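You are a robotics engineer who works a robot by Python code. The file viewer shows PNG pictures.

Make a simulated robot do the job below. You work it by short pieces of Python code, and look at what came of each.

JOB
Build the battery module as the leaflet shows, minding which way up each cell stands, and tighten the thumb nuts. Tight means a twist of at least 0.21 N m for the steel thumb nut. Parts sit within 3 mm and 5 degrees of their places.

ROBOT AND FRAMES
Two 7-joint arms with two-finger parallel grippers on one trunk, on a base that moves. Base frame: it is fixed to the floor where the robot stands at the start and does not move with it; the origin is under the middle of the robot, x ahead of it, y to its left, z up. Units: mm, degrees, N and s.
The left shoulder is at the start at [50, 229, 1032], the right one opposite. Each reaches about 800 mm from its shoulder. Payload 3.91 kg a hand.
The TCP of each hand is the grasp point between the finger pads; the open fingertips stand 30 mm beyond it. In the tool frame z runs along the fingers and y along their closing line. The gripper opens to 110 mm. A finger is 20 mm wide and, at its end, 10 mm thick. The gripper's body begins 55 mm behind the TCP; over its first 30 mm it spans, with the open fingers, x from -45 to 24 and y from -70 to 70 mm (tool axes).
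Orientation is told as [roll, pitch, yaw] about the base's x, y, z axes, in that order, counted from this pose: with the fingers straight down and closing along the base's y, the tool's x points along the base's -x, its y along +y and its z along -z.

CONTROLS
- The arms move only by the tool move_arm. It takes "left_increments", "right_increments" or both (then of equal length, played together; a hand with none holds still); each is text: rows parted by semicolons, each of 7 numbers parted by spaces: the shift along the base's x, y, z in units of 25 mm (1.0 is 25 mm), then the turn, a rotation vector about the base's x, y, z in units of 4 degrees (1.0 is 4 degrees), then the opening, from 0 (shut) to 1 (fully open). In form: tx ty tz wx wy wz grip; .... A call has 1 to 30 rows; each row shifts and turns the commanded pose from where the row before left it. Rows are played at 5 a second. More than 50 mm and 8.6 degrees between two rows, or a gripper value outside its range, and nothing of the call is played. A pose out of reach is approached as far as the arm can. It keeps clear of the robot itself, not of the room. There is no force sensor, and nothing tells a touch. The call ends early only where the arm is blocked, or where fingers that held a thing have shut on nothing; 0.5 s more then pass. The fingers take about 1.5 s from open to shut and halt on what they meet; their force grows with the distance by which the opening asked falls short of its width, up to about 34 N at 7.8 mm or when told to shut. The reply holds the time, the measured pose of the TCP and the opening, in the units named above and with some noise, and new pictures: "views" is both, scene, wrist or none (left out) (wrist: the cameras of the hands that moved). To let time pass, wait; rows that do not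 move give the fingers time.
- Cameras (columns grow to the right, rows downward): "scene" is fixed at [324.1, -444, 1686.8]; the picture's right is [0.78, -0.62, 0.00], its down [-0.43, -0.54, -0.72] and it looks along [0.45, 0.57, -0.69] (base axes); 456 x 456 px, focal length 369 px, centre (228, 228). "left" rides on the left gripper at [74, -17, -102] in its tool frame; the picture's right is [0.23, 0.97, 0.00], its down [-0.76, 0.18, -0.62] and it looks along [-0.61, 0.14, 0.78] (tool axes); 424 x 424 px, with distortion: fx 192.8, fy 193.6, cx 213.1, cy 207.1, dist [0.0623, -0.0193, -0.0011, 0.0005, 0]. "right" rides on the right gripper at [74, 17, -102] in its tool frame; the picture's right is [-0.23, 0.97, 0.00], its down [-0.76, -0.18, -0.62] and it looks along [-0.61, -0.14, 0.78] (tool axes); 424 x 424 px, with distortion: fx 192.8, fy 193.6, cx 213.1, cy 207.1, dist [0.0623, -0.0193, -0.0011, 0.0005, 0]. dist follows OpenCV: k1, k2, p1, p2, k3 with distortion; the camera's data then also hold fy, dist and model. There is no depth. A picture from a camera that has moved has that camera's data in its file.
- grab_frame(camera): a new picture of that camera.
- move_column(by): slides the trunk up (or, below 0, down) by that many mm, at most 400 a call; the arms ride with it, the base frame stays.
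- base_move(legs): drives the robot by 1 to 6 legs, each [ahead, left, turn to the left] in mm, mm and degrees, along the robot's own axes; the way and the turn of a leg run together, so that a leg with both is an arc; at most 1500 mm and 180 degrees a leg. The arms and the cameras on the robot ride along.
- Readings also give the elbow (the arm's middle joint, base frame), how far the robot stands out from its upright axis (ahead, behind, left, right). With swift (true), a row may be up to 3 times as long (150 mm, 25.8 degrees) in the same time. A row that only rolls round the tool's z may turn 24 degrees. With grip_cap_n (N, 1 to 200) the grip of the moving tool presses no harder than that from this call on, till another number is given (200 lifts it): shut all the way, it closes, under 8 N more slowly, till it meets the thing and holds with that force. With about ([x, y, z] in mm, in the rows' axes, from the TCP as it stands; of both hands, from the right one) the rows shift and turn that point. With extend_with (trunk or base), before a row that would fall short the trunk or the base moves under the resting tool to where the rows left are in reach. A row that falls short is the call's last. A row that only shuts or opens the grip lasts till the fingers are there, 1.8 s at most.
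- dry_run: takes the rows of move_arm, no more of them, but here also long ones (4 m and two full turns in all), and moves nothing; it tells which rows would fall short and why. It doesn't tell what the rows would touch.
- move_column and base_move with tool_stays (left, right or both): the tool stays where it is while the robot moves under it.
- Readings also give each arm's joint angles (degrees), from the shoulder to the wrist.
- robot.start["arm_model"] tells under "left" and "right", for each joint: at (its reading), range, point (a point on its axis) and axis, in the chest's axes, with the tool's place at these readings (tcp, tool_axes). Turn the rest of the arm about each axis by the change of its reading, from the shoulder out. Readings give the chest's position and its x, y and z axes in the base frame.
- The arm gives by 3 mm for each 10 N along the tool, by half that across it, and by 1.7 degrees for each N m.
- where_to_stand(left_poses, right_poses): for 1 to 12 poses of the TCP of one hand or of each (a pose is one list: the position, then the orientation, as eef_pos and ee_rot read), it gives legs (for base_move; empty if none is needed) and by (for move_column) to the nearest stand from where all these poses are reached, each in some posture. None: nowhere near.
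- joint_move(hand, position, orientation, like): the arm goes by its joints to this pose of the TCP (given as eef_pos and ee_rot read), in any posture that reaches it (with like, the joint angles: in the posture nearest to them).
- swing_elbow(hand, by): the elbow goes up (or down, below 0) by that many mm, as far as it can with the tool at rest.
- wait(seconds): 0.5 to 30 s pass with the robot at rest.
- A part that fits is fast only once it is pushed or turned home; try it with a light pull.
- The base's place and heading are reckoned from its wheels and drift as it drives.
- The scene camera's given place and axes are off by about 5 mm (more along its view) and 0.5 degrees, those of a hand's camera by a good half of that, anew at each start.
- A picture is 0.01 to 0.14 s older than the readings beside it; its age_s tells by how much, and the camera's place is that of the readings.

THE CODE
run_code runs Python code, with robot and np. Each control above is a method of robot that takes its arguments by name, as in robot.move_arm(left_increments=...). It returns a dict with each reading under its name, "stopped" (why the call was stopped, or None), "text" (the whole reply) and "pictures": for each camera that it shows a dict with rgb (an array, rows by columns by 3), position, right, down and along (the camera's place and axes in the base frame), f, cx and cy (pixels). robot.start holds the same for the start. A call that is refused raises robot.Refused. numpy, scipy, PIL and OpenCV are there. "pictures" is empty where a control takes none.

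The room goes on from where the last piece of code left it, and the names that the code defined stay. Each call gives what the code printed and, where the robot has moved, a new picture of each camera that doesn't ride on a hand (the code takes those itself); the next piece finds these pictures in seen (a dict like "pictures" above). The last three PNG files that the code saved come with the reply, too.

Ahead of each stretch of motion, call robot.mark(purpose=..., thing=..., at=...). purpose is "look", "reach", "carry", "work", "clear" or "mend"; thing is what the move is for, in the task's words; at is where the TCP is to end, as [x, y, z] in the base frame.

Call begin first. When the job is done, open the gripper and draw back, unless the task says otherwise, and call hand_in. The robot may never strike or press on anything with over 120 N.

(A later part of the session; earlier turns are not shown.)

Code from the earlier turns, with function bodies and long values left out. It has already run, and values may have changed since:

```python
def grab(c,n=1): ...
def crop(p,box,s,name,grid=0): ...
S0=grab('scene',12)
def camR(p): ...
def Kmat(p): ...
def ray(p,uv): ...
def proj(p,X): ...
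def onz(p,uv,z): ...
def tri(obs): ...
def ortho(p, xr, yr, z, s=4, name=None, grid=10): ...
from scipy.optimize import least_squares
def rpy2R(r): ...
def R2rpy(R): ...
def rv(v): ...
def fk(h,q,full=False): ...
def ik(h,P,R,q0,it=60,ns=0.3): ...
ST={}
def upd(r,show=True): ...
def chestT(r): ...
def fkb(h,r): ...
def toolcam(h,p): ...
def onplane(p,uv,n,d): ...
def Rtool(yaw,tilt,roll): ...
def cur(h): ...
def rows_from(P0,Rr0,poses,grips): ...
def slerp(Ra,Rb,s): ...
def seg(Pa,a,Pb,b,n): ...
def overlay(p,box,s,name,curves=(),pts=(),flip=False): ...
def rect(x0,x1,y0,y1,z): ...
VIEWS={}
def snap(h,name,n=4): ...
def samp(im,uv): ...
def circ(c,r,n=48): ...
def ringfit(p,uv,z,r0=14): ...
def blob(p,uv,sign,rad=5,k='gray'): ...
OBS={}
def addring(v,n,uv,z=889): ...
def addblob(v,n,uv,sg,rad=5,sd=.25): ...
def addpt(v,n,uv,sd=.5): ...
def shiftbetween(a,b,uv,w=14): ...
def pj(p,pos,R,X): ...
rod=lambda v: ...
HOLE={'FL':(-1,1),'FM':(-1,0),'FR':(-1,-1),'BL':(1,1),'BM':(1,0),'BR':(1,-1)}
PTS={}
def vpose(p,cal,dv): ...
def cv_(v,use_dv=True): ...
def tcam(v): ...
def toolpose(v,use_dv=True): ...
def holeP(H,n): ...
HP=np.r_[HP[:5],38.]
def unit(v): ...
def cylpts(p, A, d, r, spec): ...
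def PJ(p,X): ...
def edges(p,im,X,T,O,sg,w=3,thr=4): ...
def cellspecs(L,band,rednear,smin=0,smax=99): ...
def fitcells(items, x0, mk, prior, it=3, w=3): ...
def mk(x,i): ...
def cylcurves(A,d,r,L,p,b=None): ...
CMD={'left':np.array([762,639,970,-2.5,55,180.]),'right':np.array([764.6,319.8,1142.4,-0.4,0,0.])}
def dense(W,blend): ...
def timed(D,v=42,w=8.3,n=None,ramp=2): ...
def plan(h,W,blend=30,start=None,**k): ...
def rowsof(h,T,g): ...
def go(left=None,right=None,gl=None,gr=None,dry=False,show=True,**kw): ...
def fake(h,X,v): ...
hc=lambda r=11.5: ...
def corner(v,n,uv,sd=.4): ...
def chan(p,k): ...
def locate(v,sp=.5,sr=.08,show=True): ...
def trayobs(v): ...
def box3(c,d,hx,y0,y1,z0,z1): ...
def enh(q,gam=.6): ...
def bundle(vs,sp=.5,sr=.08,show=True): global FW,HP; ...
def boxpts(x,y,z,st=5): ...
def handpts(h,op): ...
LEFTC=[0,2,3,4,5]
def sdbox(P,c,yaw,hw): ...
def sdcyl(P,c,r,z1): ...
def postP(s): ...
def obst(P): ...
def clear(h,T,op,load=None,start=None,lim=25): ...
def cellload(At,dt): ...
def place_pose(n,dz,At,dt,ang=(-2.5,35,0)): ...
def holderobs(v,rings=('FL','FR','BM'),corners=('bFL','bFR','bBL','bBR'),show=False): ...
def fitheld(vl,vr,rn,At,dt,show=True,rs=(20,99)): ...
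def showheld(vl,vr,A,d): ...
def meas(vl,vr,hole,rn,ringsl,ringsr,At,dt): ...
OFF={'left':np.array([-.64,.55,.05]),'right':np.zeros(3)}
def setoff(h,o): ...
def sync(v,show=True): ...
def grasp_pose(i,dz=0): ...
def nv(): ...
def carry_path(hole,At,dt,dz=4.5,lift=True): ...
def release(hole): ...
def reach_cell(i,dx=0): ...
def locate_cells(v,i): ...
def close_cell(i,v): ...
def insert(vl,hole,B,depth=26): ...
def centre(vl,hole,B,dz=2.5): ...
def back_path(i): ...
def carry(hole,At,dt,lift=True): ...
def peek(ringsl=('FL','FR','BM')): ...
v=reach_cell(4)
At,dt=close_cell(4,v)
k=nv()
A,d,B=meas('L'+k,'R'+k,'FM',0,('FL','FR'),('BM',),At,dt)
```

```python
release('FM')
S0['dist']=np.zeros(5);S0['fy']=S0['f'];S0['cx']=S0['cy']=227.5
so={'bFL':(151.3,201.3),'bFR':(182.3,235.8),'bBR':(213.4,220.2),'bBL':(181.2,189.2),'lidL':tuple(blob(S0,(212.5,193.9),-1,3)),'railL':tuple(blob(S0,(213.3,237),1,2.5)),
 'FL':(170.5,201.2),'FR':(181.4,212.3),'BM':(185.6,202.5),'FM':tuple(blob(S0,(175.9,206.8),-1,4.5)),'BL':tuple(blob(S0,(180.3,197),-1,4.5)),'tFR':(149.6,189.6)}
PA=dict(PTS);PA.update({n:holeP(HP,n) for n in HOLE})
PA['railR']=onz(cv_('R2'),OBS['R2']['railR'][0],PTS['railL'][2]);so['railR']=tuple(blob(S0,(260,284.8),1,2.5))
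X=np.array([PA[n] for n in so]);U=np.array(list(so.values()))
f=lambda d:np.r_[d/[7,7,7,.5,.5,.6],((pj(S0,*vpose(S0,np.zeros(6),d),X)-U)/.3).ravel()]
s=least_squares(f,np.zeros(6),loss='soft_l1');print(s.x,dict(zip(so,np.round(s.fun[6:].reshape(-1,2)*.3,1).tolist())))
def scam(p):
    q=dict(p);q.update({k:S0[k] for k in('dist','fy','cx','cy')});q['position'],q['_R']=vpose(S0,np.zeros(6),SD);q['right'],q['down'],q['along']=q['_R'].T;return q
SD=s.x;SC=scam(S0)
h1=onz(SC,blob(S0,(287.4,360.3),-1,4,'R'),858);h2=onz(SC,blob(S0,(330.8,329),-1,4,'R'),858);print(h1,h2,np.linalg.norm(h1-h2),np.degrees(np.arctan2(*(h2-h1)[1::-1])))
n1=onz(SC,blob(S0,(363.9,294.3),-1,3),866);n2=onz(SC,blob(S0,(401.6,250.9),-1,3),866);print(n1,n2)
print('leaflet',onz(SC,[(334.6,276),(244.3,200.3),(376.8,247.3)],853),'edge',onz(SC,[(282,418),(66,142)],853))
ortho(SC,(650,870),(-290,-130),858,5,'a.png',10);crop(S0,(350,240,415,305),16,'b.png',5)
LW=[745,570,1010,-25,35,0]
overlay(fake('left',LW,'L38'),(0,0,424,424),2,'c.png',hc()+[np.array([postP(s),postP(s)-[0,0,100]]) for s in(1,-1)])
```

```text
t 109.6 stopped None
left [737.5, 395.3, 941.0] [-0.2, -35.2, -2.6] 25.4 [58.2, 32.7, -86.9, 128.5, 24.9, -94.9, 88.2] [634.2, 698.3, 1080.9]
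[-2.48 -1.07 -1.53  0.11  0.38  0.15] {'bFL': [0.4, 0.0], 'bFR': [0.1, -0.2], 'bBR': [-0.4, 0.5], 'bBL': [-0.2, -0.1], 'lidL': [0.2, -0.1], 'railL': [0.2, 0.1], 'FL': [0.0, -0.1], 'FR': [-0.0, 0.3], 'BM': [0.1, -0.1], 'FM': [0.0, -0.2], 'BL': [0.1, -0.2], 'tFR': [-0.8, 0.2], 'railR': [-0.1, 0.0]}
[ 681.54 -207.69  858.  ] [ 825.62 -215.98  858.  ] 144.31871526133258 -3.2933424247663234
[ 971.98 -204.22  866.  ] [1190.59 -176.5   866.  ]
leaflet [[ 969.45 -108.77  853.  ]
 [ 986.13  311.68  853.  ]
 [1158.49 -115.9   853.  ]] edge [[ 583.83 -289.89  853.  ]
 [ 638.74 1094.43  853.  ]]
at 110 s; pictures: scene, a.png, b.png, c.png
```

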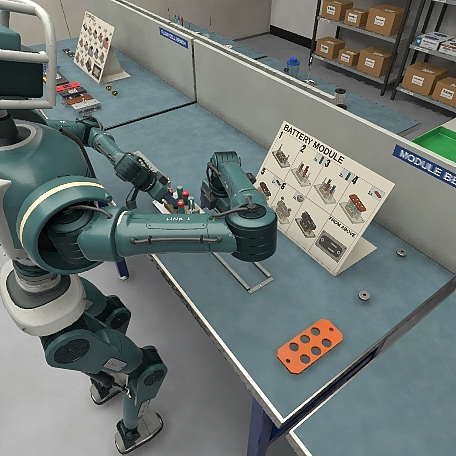

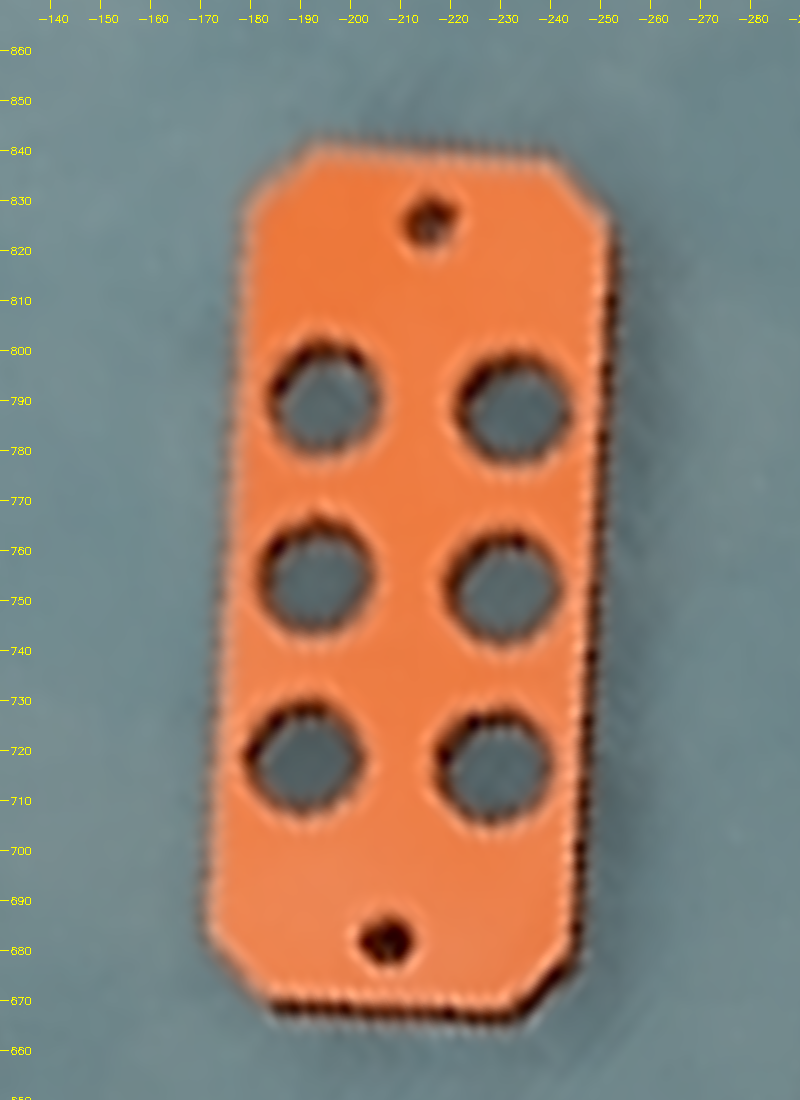

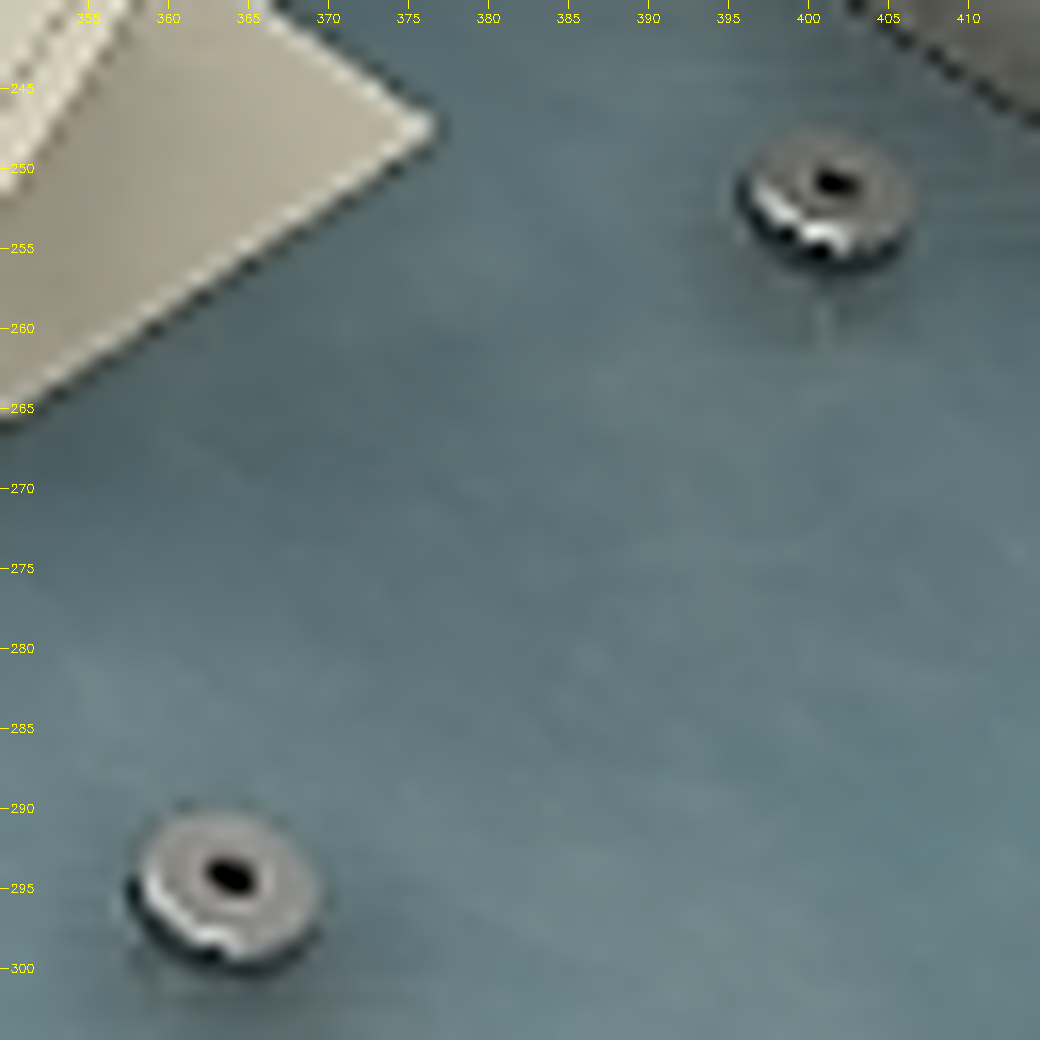

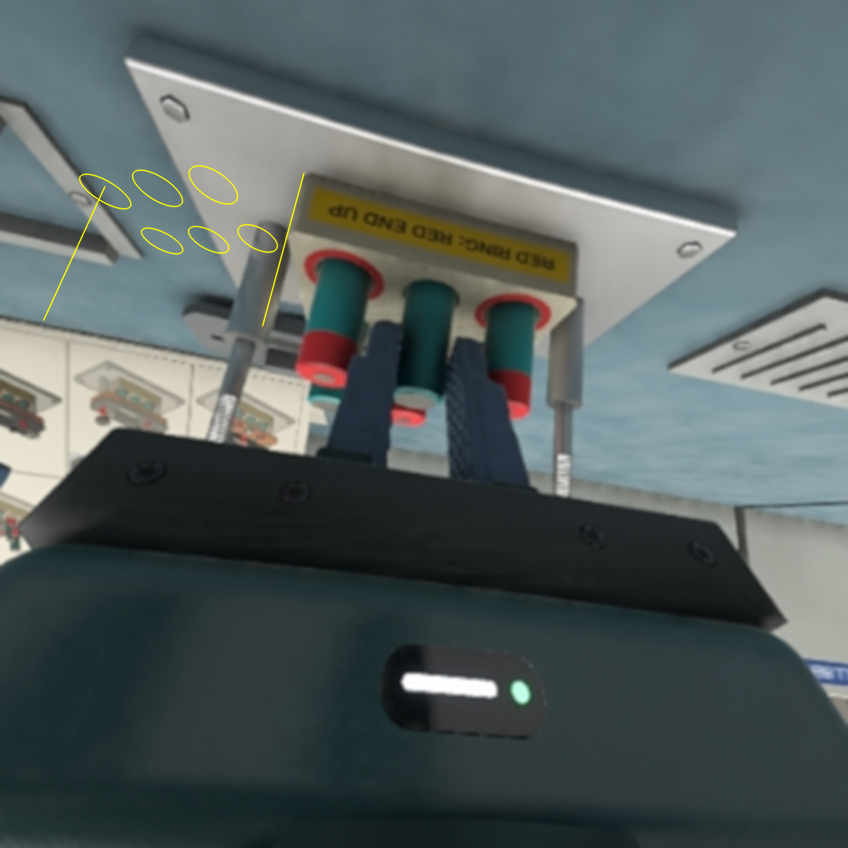

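```python
LW=[750,565,1010,-30,33,0]
TL=plan('left',[CMD['left']+[0,0,55,0,0,0],[735,470,1018,-12,35,0],LW],blend=[14,30],v=25)
PC=(h1+h2)/2
TR=plan('right',[[760,-170,985,90,0,273],[PC[0],PC[1],925,90,0,273.3]],blend=50,v=40);TR=np.r_[TR,TR[-1:]]
print(len(TL),len(TR),clear('left',TL,26),clear('right',TR,110));t=go(left=TL,right=TR,dry=True);print(t)
if t.startswith('every'):
    robot.mark(purpose='reach',thing='orange plate',at=[PC[0],PC[1],884])
    go(left=TL,right=TR,gl=[26]*5+[34],gr=92)
    k=nv();a=snap('left','L'+k);b=snap('right','R'+k);print(k)
    crop(a,(0,0,424,280),3,'a.png',20);crop(b,(0,0,424,280),3,'b.png',20)
```

```text
11 14 {('fing', 'holder'): (21.1, 0.0), ('fing', 'FL'): (2.3, 1.0), ('fing', 'FR'): (2.7, 0.0), ('fing', 'FM'): (2.3, 1.0)} {}
every row is in reach
t 113.3 stopped None
left [751.3, 562.9, 1009.7] [0.2, -33.3, -29.9] 33.7 [64.1, 78.6, -74.2, 134.3, 63.1, -57.2, 31.1] [476.1, 852.7, 1191.6]
right [753.0, -211.7, 925.6] [0.0, 0.0, 176.9] 91.9 [88.6, 79.6, -107.6, 83.5, -88.1, 71.0, 6.4] [468.7, -207.8, 1214.3]
[349.1, 324.7, -0.1] [347.4, 322.9, 1221.4] [509.0, 295.0, 593.0, 594.0]
39
at 113 s; pictures: scene, a.png, b.png
```

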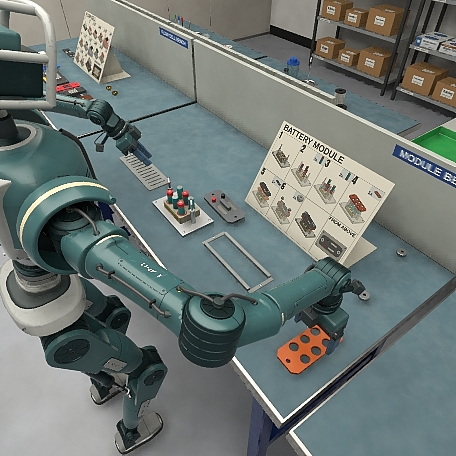

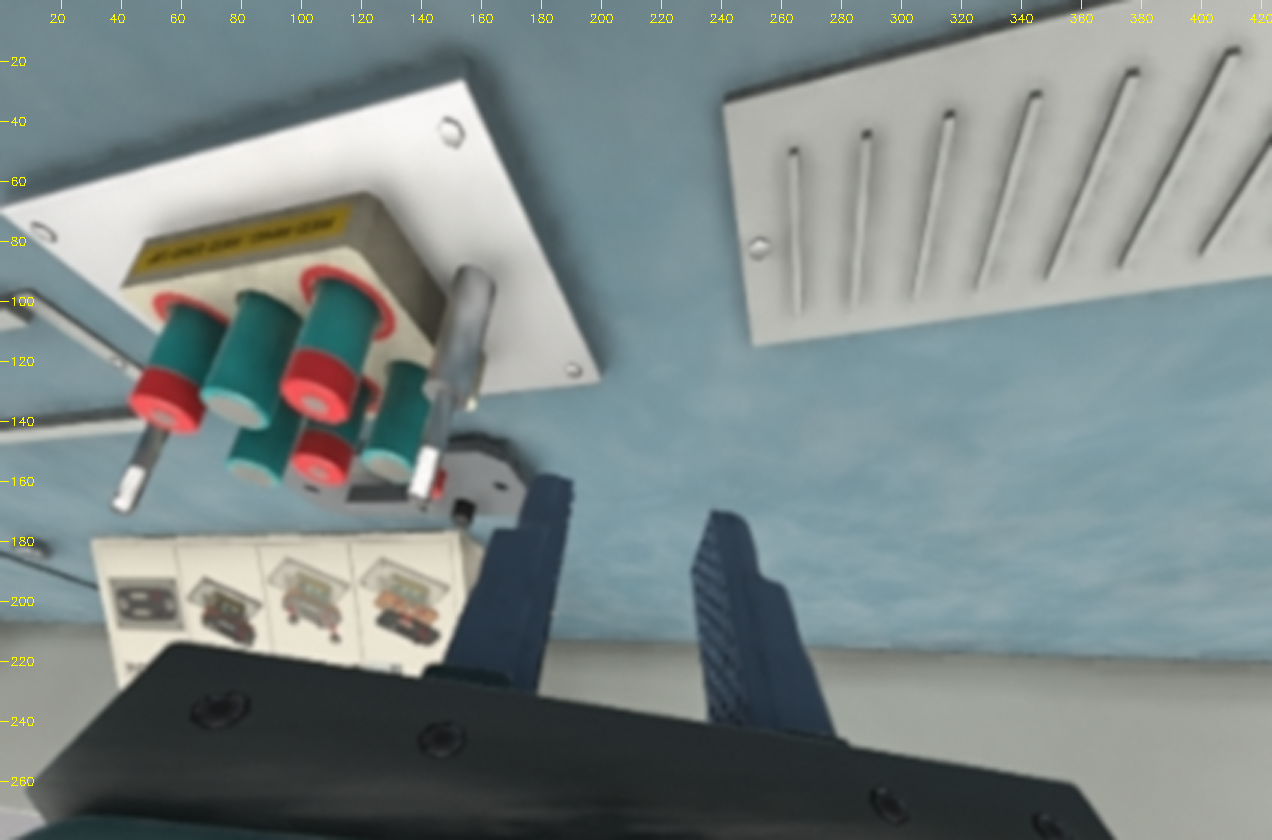

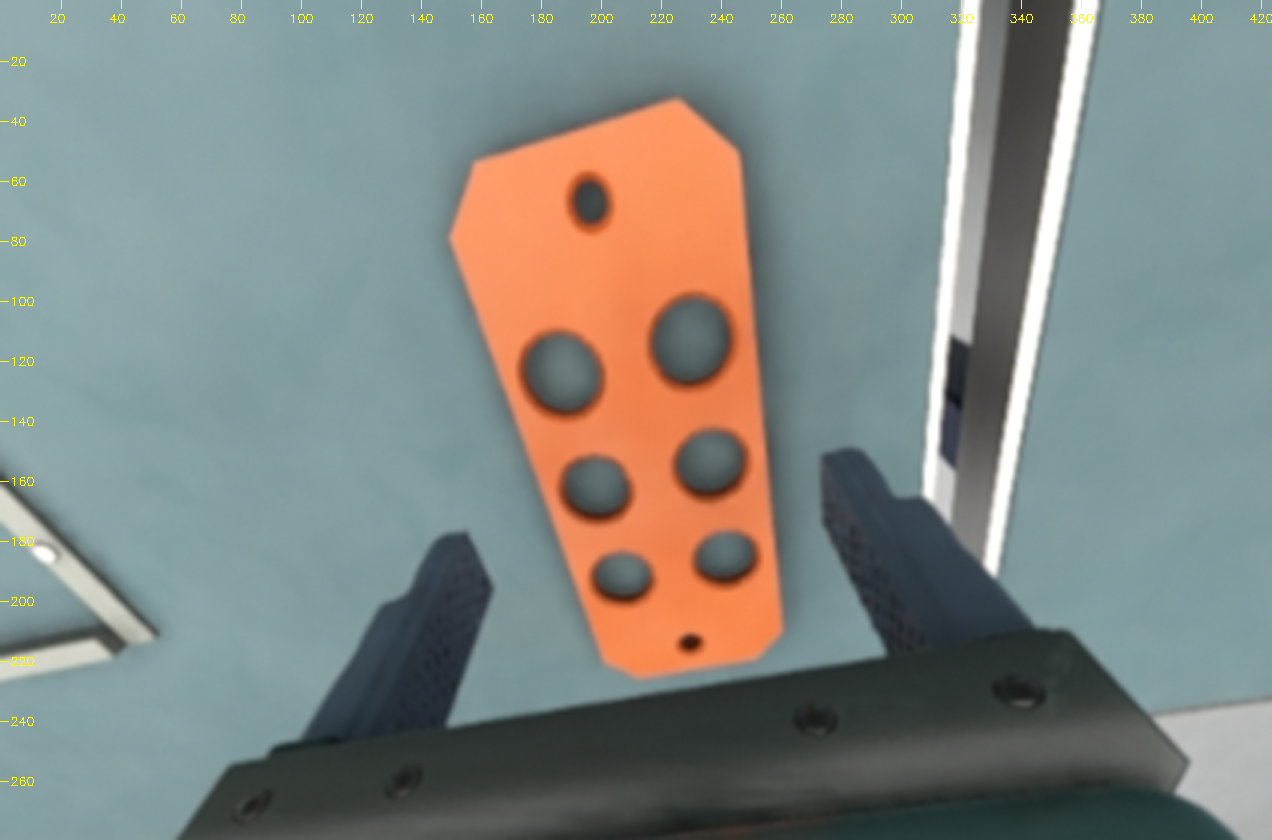

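```python
def circE(c,r,n=24,a0=0,a1=2*np.pi):
    a=np.linspace(a0,a1,n,endpoint=False);N=np.c_[np.cos(a),np.sin(a),0*a];return np.array(c,float)+r*N,np.c_[-N[:,1],N[:,0],0*a],N
def lineE(a,b,O,n=12):
    a,b=np.array(a,float),np.array(b,float);s=np.linspace(0,1,n)[:,None];return a+(b-a)*s,np.tile(unit(b-a),(n,1)),np.tile(np.array(O,float),(n,1))
def plate_model(g):
    rb,rs,hw,hl,ph=g;o=[]
    for i in(-1,0,1):
        for j in(-1,1): o.append((circE([36*i,19*j,0],rb),1))
    for s in(-1,1): o.append((circE([ph*s,0,0],rs,16),1))
    for s in(-1,1):
        o.append((lineE([-70,s*hw,0],[70,s*hw,0],[0,s,0],29),-1));o.append((lineE([s*hl,-20,0],[s*hl,20,0],[s,0,0],9),-1))
    return o
def fitmodel(cams,model,x0,prior,ch,w=5,it=4,thr=4,mask=None):
    # x = [t(3), yaw, rx, ry, geometry...]
    x=np.array(x0,float);RR=lambda x:rod([x[4],x[5],0])@rod([0,0,x[3]])
    for k in range(it):
        M=[];R=RR(x)
        for ci,p in enumerate(cams):
            im=chan(p,ch)
            for j,((X,T,O),sg) in enumerate(model(x[6:])):
                m,n,ok=edges(p,im,X@R.T+x[:3],T@R.T,O@R.T,sg,w=w if k==0 else 2,thr=thr)
                if mask: ok&=mask(ci,X,m)
                if ok.any(): M.append((p,j,m[ok],n[ok],ok))
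        def res(x):
            R=RR(x);md=model(x[6:])
            return np.concatenate([prior(x)]+[((PJ(p,md[j][0][0][ok]@R.T+x[:3])-m)*n).sum(1)/.4 for p,j,m,n,ok in M])
        s=least_squares(res,x,loss='cauchy');x=s.x
    return x,round(np.median(np.abs(s.fun))*.4,3),len(s.fun)
def mcurves(model,x):
    R=rod([x[4],x[5],0])@rod([0,0,x[3]]);return [X@R.T+x[:3] for (X,T,O),sg in model(x[6:])]
x0=np.r_[PC,-3.3,0,0,11.5,5.2,37,86,72.2]
xp,e,n=fitmodel([cv_('R39')],plate_model,x0,lambda x:(x-x0)/[5,5,5,3,.05,.05,1,1,2,2,1],'R',w=7);print(xp,e,n)
xp2,e,n=fitmodel([cv_('R39'),SC],plate_model,xp,lambda x:(x-x0)/[5,5,5,3,.05,.05,1,1,2,2,1],'R',w=3);print(xp2,e,n)
print(toolpose('R39')[0],R2rpy(toolpose('R39')[1]),CMD['right'])
print('railR',tri([(cv_('R39'),blob(VIEWS['R39'],(14.5,184),1,6)),(cv_('R2'),OBS['R2']['railR'][0]),(cv_('R3'),OBS['R3']['railR'][0])]),PA['railR'])
overlay(cv_('R39'),(130,20,290,240),6,'a.png',mcurves(plate_model,xp))
def plate_outline(x,dz):
    R=rod([x[4],x[5],0])@rod([0,0,x[3]]);hw,hl=x[8],x[9];c_=12.5
    return np.array([[hl,hw-c_,dz],[hl,-hw+c_,dz],[hl-c_,-hw,dz],[-hl+c_,-hw,dz],[-hl,-hw+c_,dz],[-hl,hw-c_,dz],[-hl+c_,hw,dz],[hl-c_,hw,dz],[hl,hw-c_,dz]])@R.T+x[:3]
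overlay(SC,(270,310,350,385),12,'b.png',[plate_outline(xp2,0),(plate_outline(xp2,-6),2)])
q=cv_('L38');bf=np.array([PTS['bFR'],PTS['bFL']]);overlay(q,(280,70,400,150),10,'c.png',[bf,(bf-[0,0,8],2)])
```

```text
[ 749.05 -212.24  856.67   -3.3     0.01   -0.     11.5     4.29   36.59   86.76   71.95] 0.105 254
[ 751.11 -212.76  861.54   -3.36   -0.     -0.59   11.35    4.19   35.61   85.04   70.21] 0.21 505
[ 753.44 -210.69  926.01] [ -0.1   -0.06 176.86] [ 753.58 -211.83  925.     90.      0.    273.3 ]
railR (array([778.96,  -0.33, 856.28]), [array([-1.05, -0.72]), array([-0.13, -0.45]), array([-0.3 ,  0.02])]) [779.94  -1.07 855.89]
at 113 s; pictures: a.png, b.png, c.png
```

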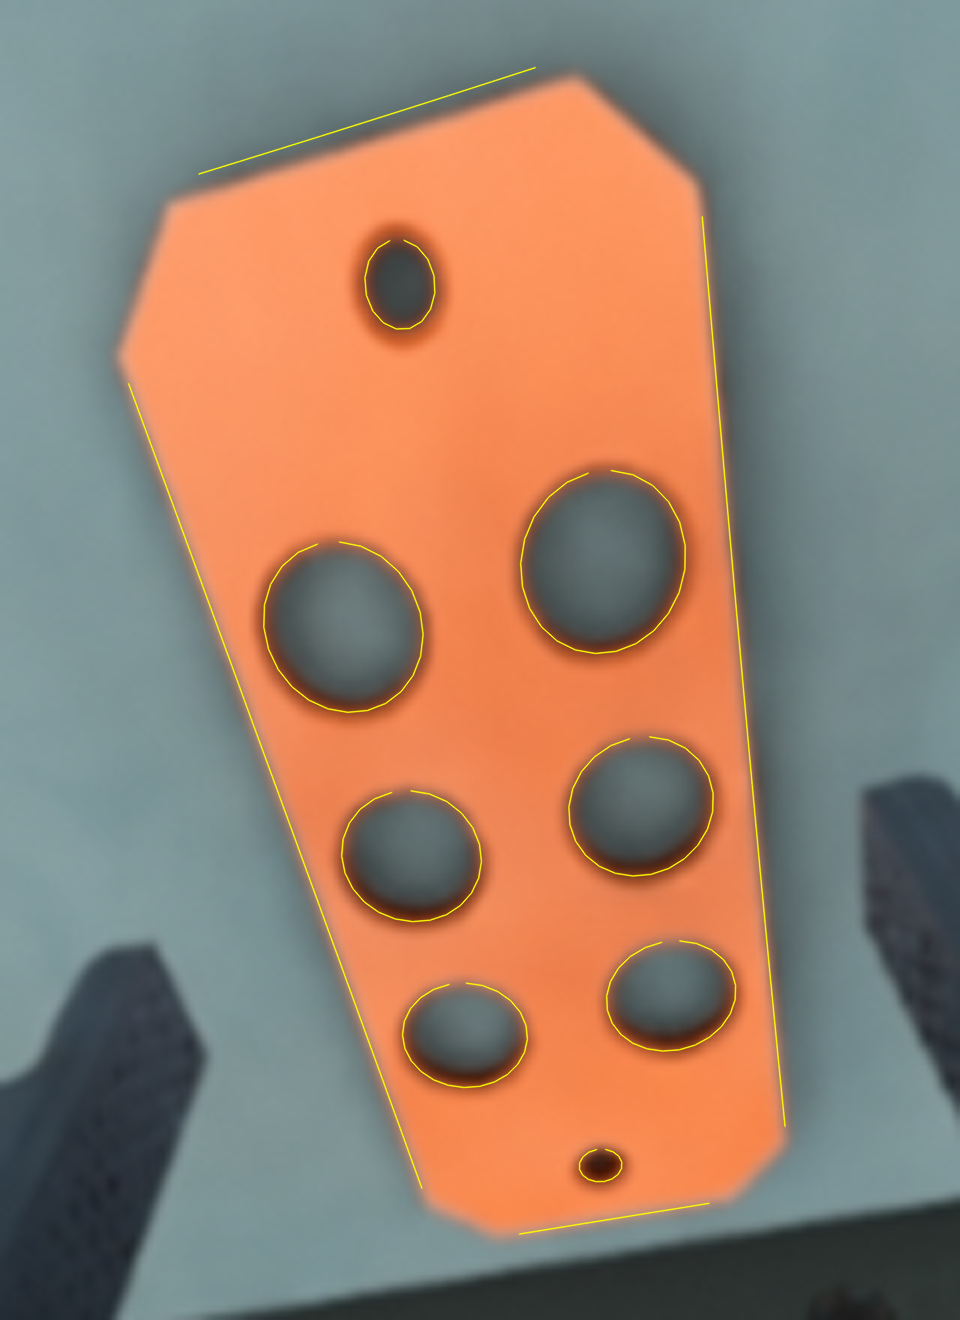

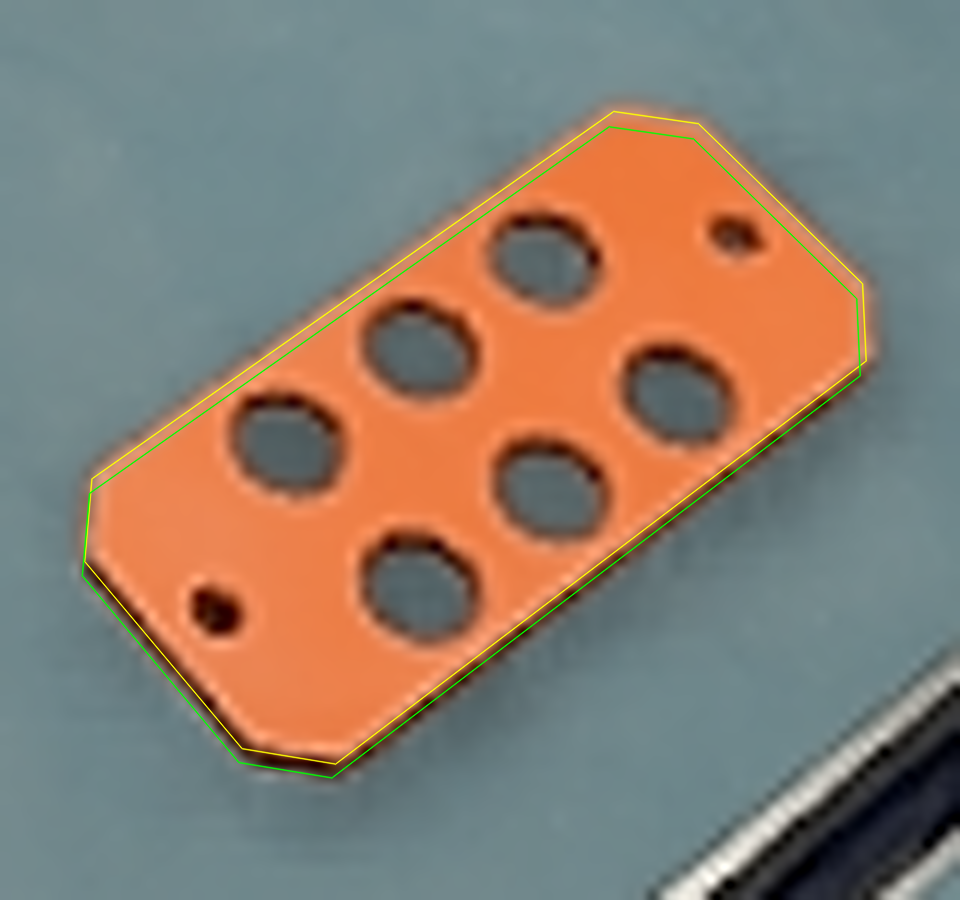

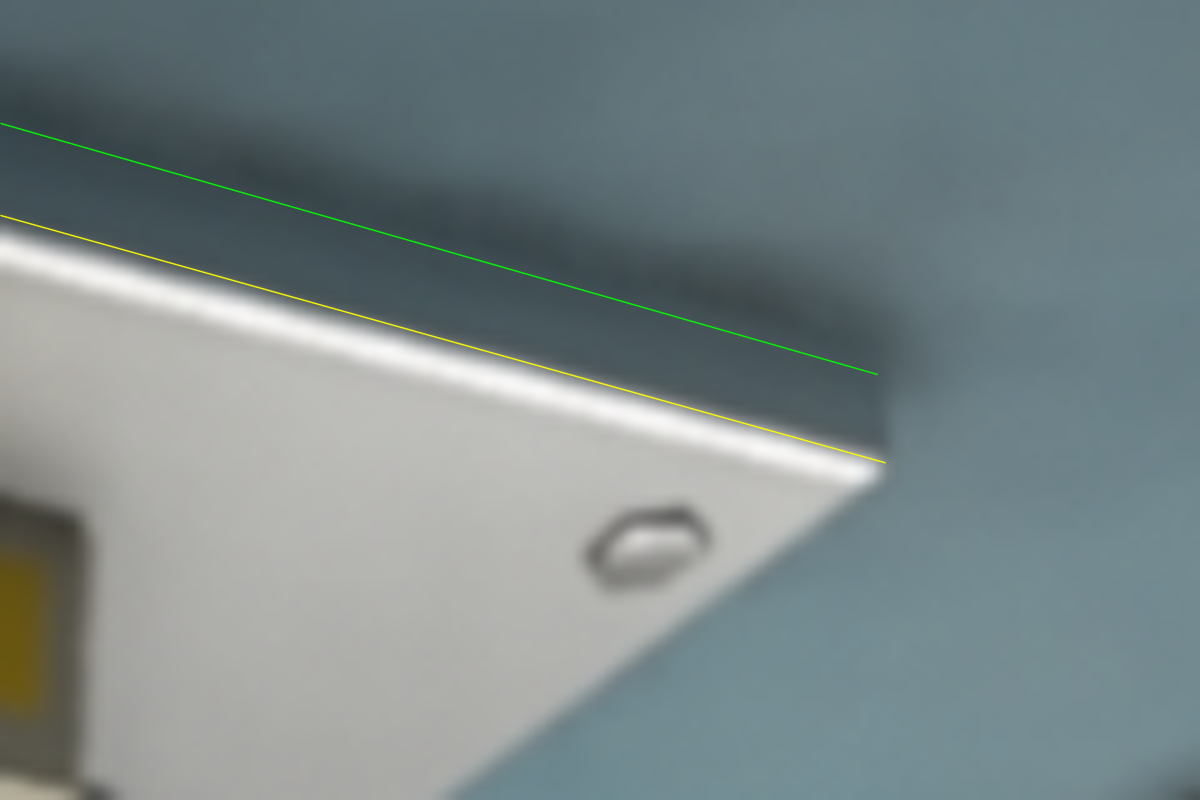

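```python
def plate_model(g):
    rb,rs,hw,hl,ph=g;o=[]
    for i in(-1,0,1):
        for j in(-1,1): o.append((circE([36*i,19*j,-1.],rb),1))
    for s in(-1,1): o.append((circE([ph*s,0,-1.],rs,16),1))
    for s in(-1,1):
        o.append((lineE([-68,s*hw,0],[68,s*hw,0],[0,s,0],29),-1));o.append((lineE([s*hl,-20,0],[s*hl,20,0],[s,0,0],14),-1))
    return o
x0=np.r_[749.5,-212.3,858,-3.3,0,0,11.5,4.3,36.5,85,72]
xp,e,n=fitmodel([cv_('R39')],plate_model,x0,lambda x:(x-x0)/[5,5,5,3,.05,.05,1,1,2,2,1],'R',w=4);print(xp,e,n)
sync('R39');setoff('right',OFF['right']*.6)
X=np.r_[xp[0],xp[1],884.0,90,0,270-xp[3]]
T=plan('right',[X],n=6);go(right=np.r_[T,T[-1:]])
k=nv();snap('right','R'+k);xq,e,n=fitmodel([cv_('R'+k)],plate_model,xp,lambda x:(x-xp)/[5,5,5,3,.05,.05,1,1,2,2,1],'R',w=4);print(xq,e,n,toolpose('R'+k)[0])
overlay(cv_('R'+k),(100,0,340,260),5,'a.png',mcurves(plate_model,xq))
```

```text
[ 748.99 -212.28  857.67   -3.3     0.      0.03   11.5     4.3    36.38   85.15   71.99] 0.106 273
sync R39 OFF [-0.14  1.14  1.01] [0.1  0.06 0.16]
t 115.0 stopped None
right [748.3, -213.9, 883.9] [0.0, 0.0, 176.9] 91.9 [86.9, 77.4, -113.9, 81.0, -86.2, 63.2, 5.7] [478.7, -207.0, 1207.3]
[ 747.81 -212.77  856.43   -3.18    0.02    0.04   11.31    4.36   36.5    85.22   72.02] 0.099 235 [ 747.68 -212.32  883.6 ]
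at 115 s; pictures: scene, a.png
```

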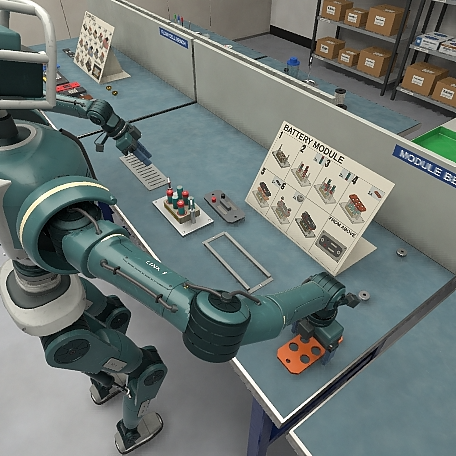

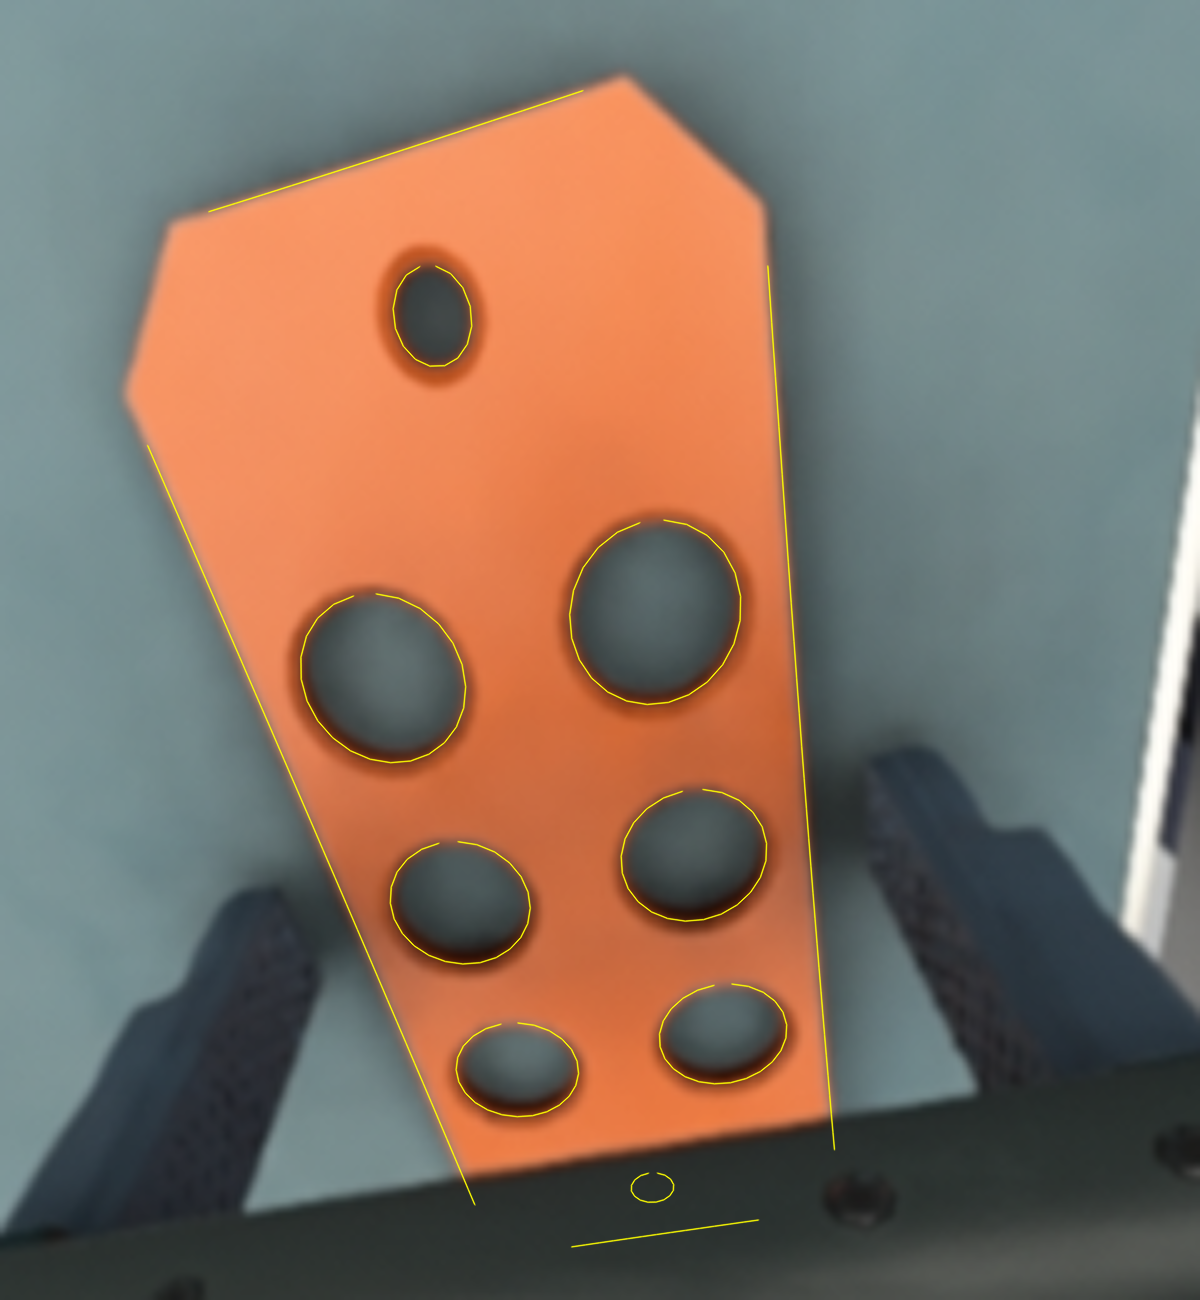

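```python
sync('R'+k)
X=CMD['right']+[0,-.3,-1.7,0,0,0]
go(right=[X,X,X],gr=[84,84,0])
k=nv();snap('right','R'+k)
def plate_in(v,xg):
    x,e,n=fitmodel([cv_(v)],plate_model,xg,lambda x:(x-xg)/[5,5,5,3,1,1,.3,.3,.3,.3,.1],'R',w=4);P,R=toolpose(v)
    Rp=rod([x[4],x[5],0])@rod([0,0,x[3]]);print('plate',x,e,n,'in tool',R.T@(x[:3]-P),'tool',P);return x,R.T@(x[:3]-P),R.T@Rp
xq,Pt,Rt_=plate_in('R'+k,xq)
overlay(cv_('R'+k),(100,0,340,260),4,'a.png',mcurves(plate_model,xq))
```

```text
sync R40 OFF [-1.39  0.64  0.21] [0.06 0.07 0.28]
t 116.3 stopped None
right [749.5, -212.7, 883.3] [0.1, 0.0, 176.9] 71.3 [86.6, 77.2, -114.0, 80.9, -86.3, 62.9, 5.7] [477.6, -204.9, 1207.5]
plate [ 748.58 -213.1   857.93   -3.3     0.2     0.12   11.33    4.38   36.48   85.19   71.98] 0.091 232 in tool [ 0.07 -0.19 25.27] tool [ 748.52 -213.3   883.2 ]
at 116 s; pictures: scene, a.png
```

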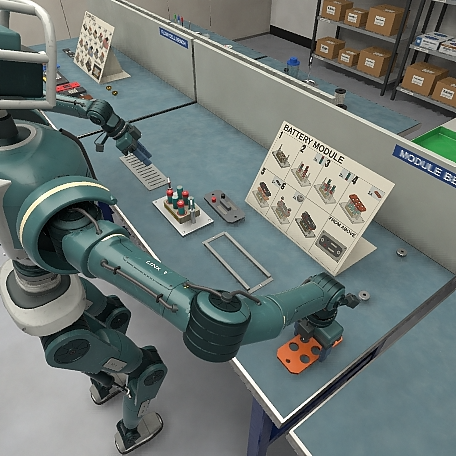

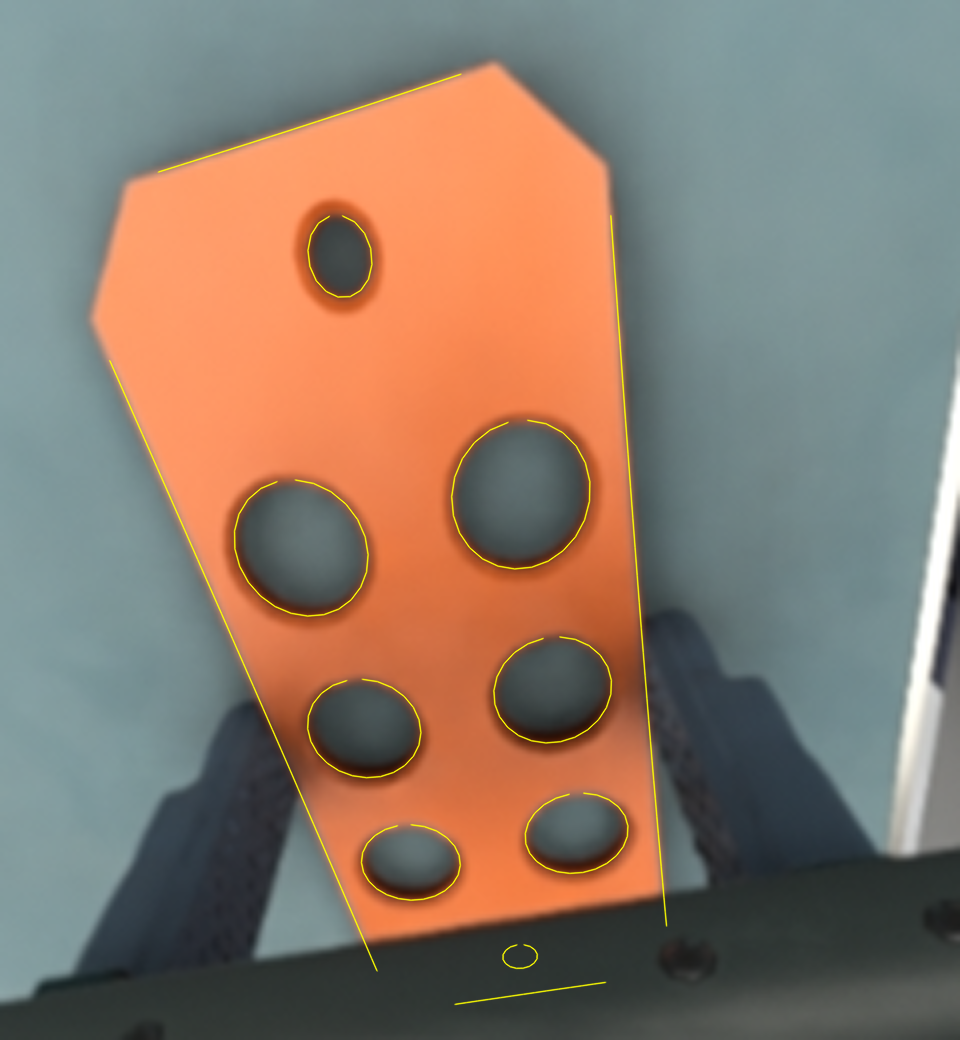

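```python
setoff('right',[-.5,.5,.7])
PH=np.array([HP[0],HP[1],997.5,90,0,90+90-HP[3]])
T=plan('right',[CMD['right']+[0,0,45,0,0,0],[770,170,1012,90,0,200],PH+[0,0,12,0,0,0],PH],blend=[25,80,8],v=40);T=np.r_[T,T[-1:],T[-1:]]
pl=boxpts((-85,85),(-36,36),(25,31),5)
t=go(right=T,dry=True);print(len(T),clear('right',T,72,pl),t)
if t.startswith('every'):
    robot.mark(purpose='carry',thing='orange plate',at=[HP[0],HP[1],947])
    go(right=T)
    k=nv();a=snap('left','L'+k);b=snap('right','R'+k);print(k)
    crop(a,(0,10,210,200),6,'a.png',10);crop(b,(60,0,380,280),4,'b.png',20)
```

```text
21 {('fing', 'bench'): (-1.6, 0.0), ('load', 'bench'): (-2.6, 0.0), ('load', 'post-1'): (5.5, 19.0), ('load', 'post1'): (5.5, 19.0)} every row is in reach
t 120.7 stopped None
right [776.5, 395.4, 996.9] [0.1, 0.0, -92.6] 71.3 [93.0, 0.8, -100.1, 81.7, -85.6, 80.6, -7.4] [705.2, 108.1, 1233.3]
42
at 121 s; pictures: scene, a.png, b.png
```

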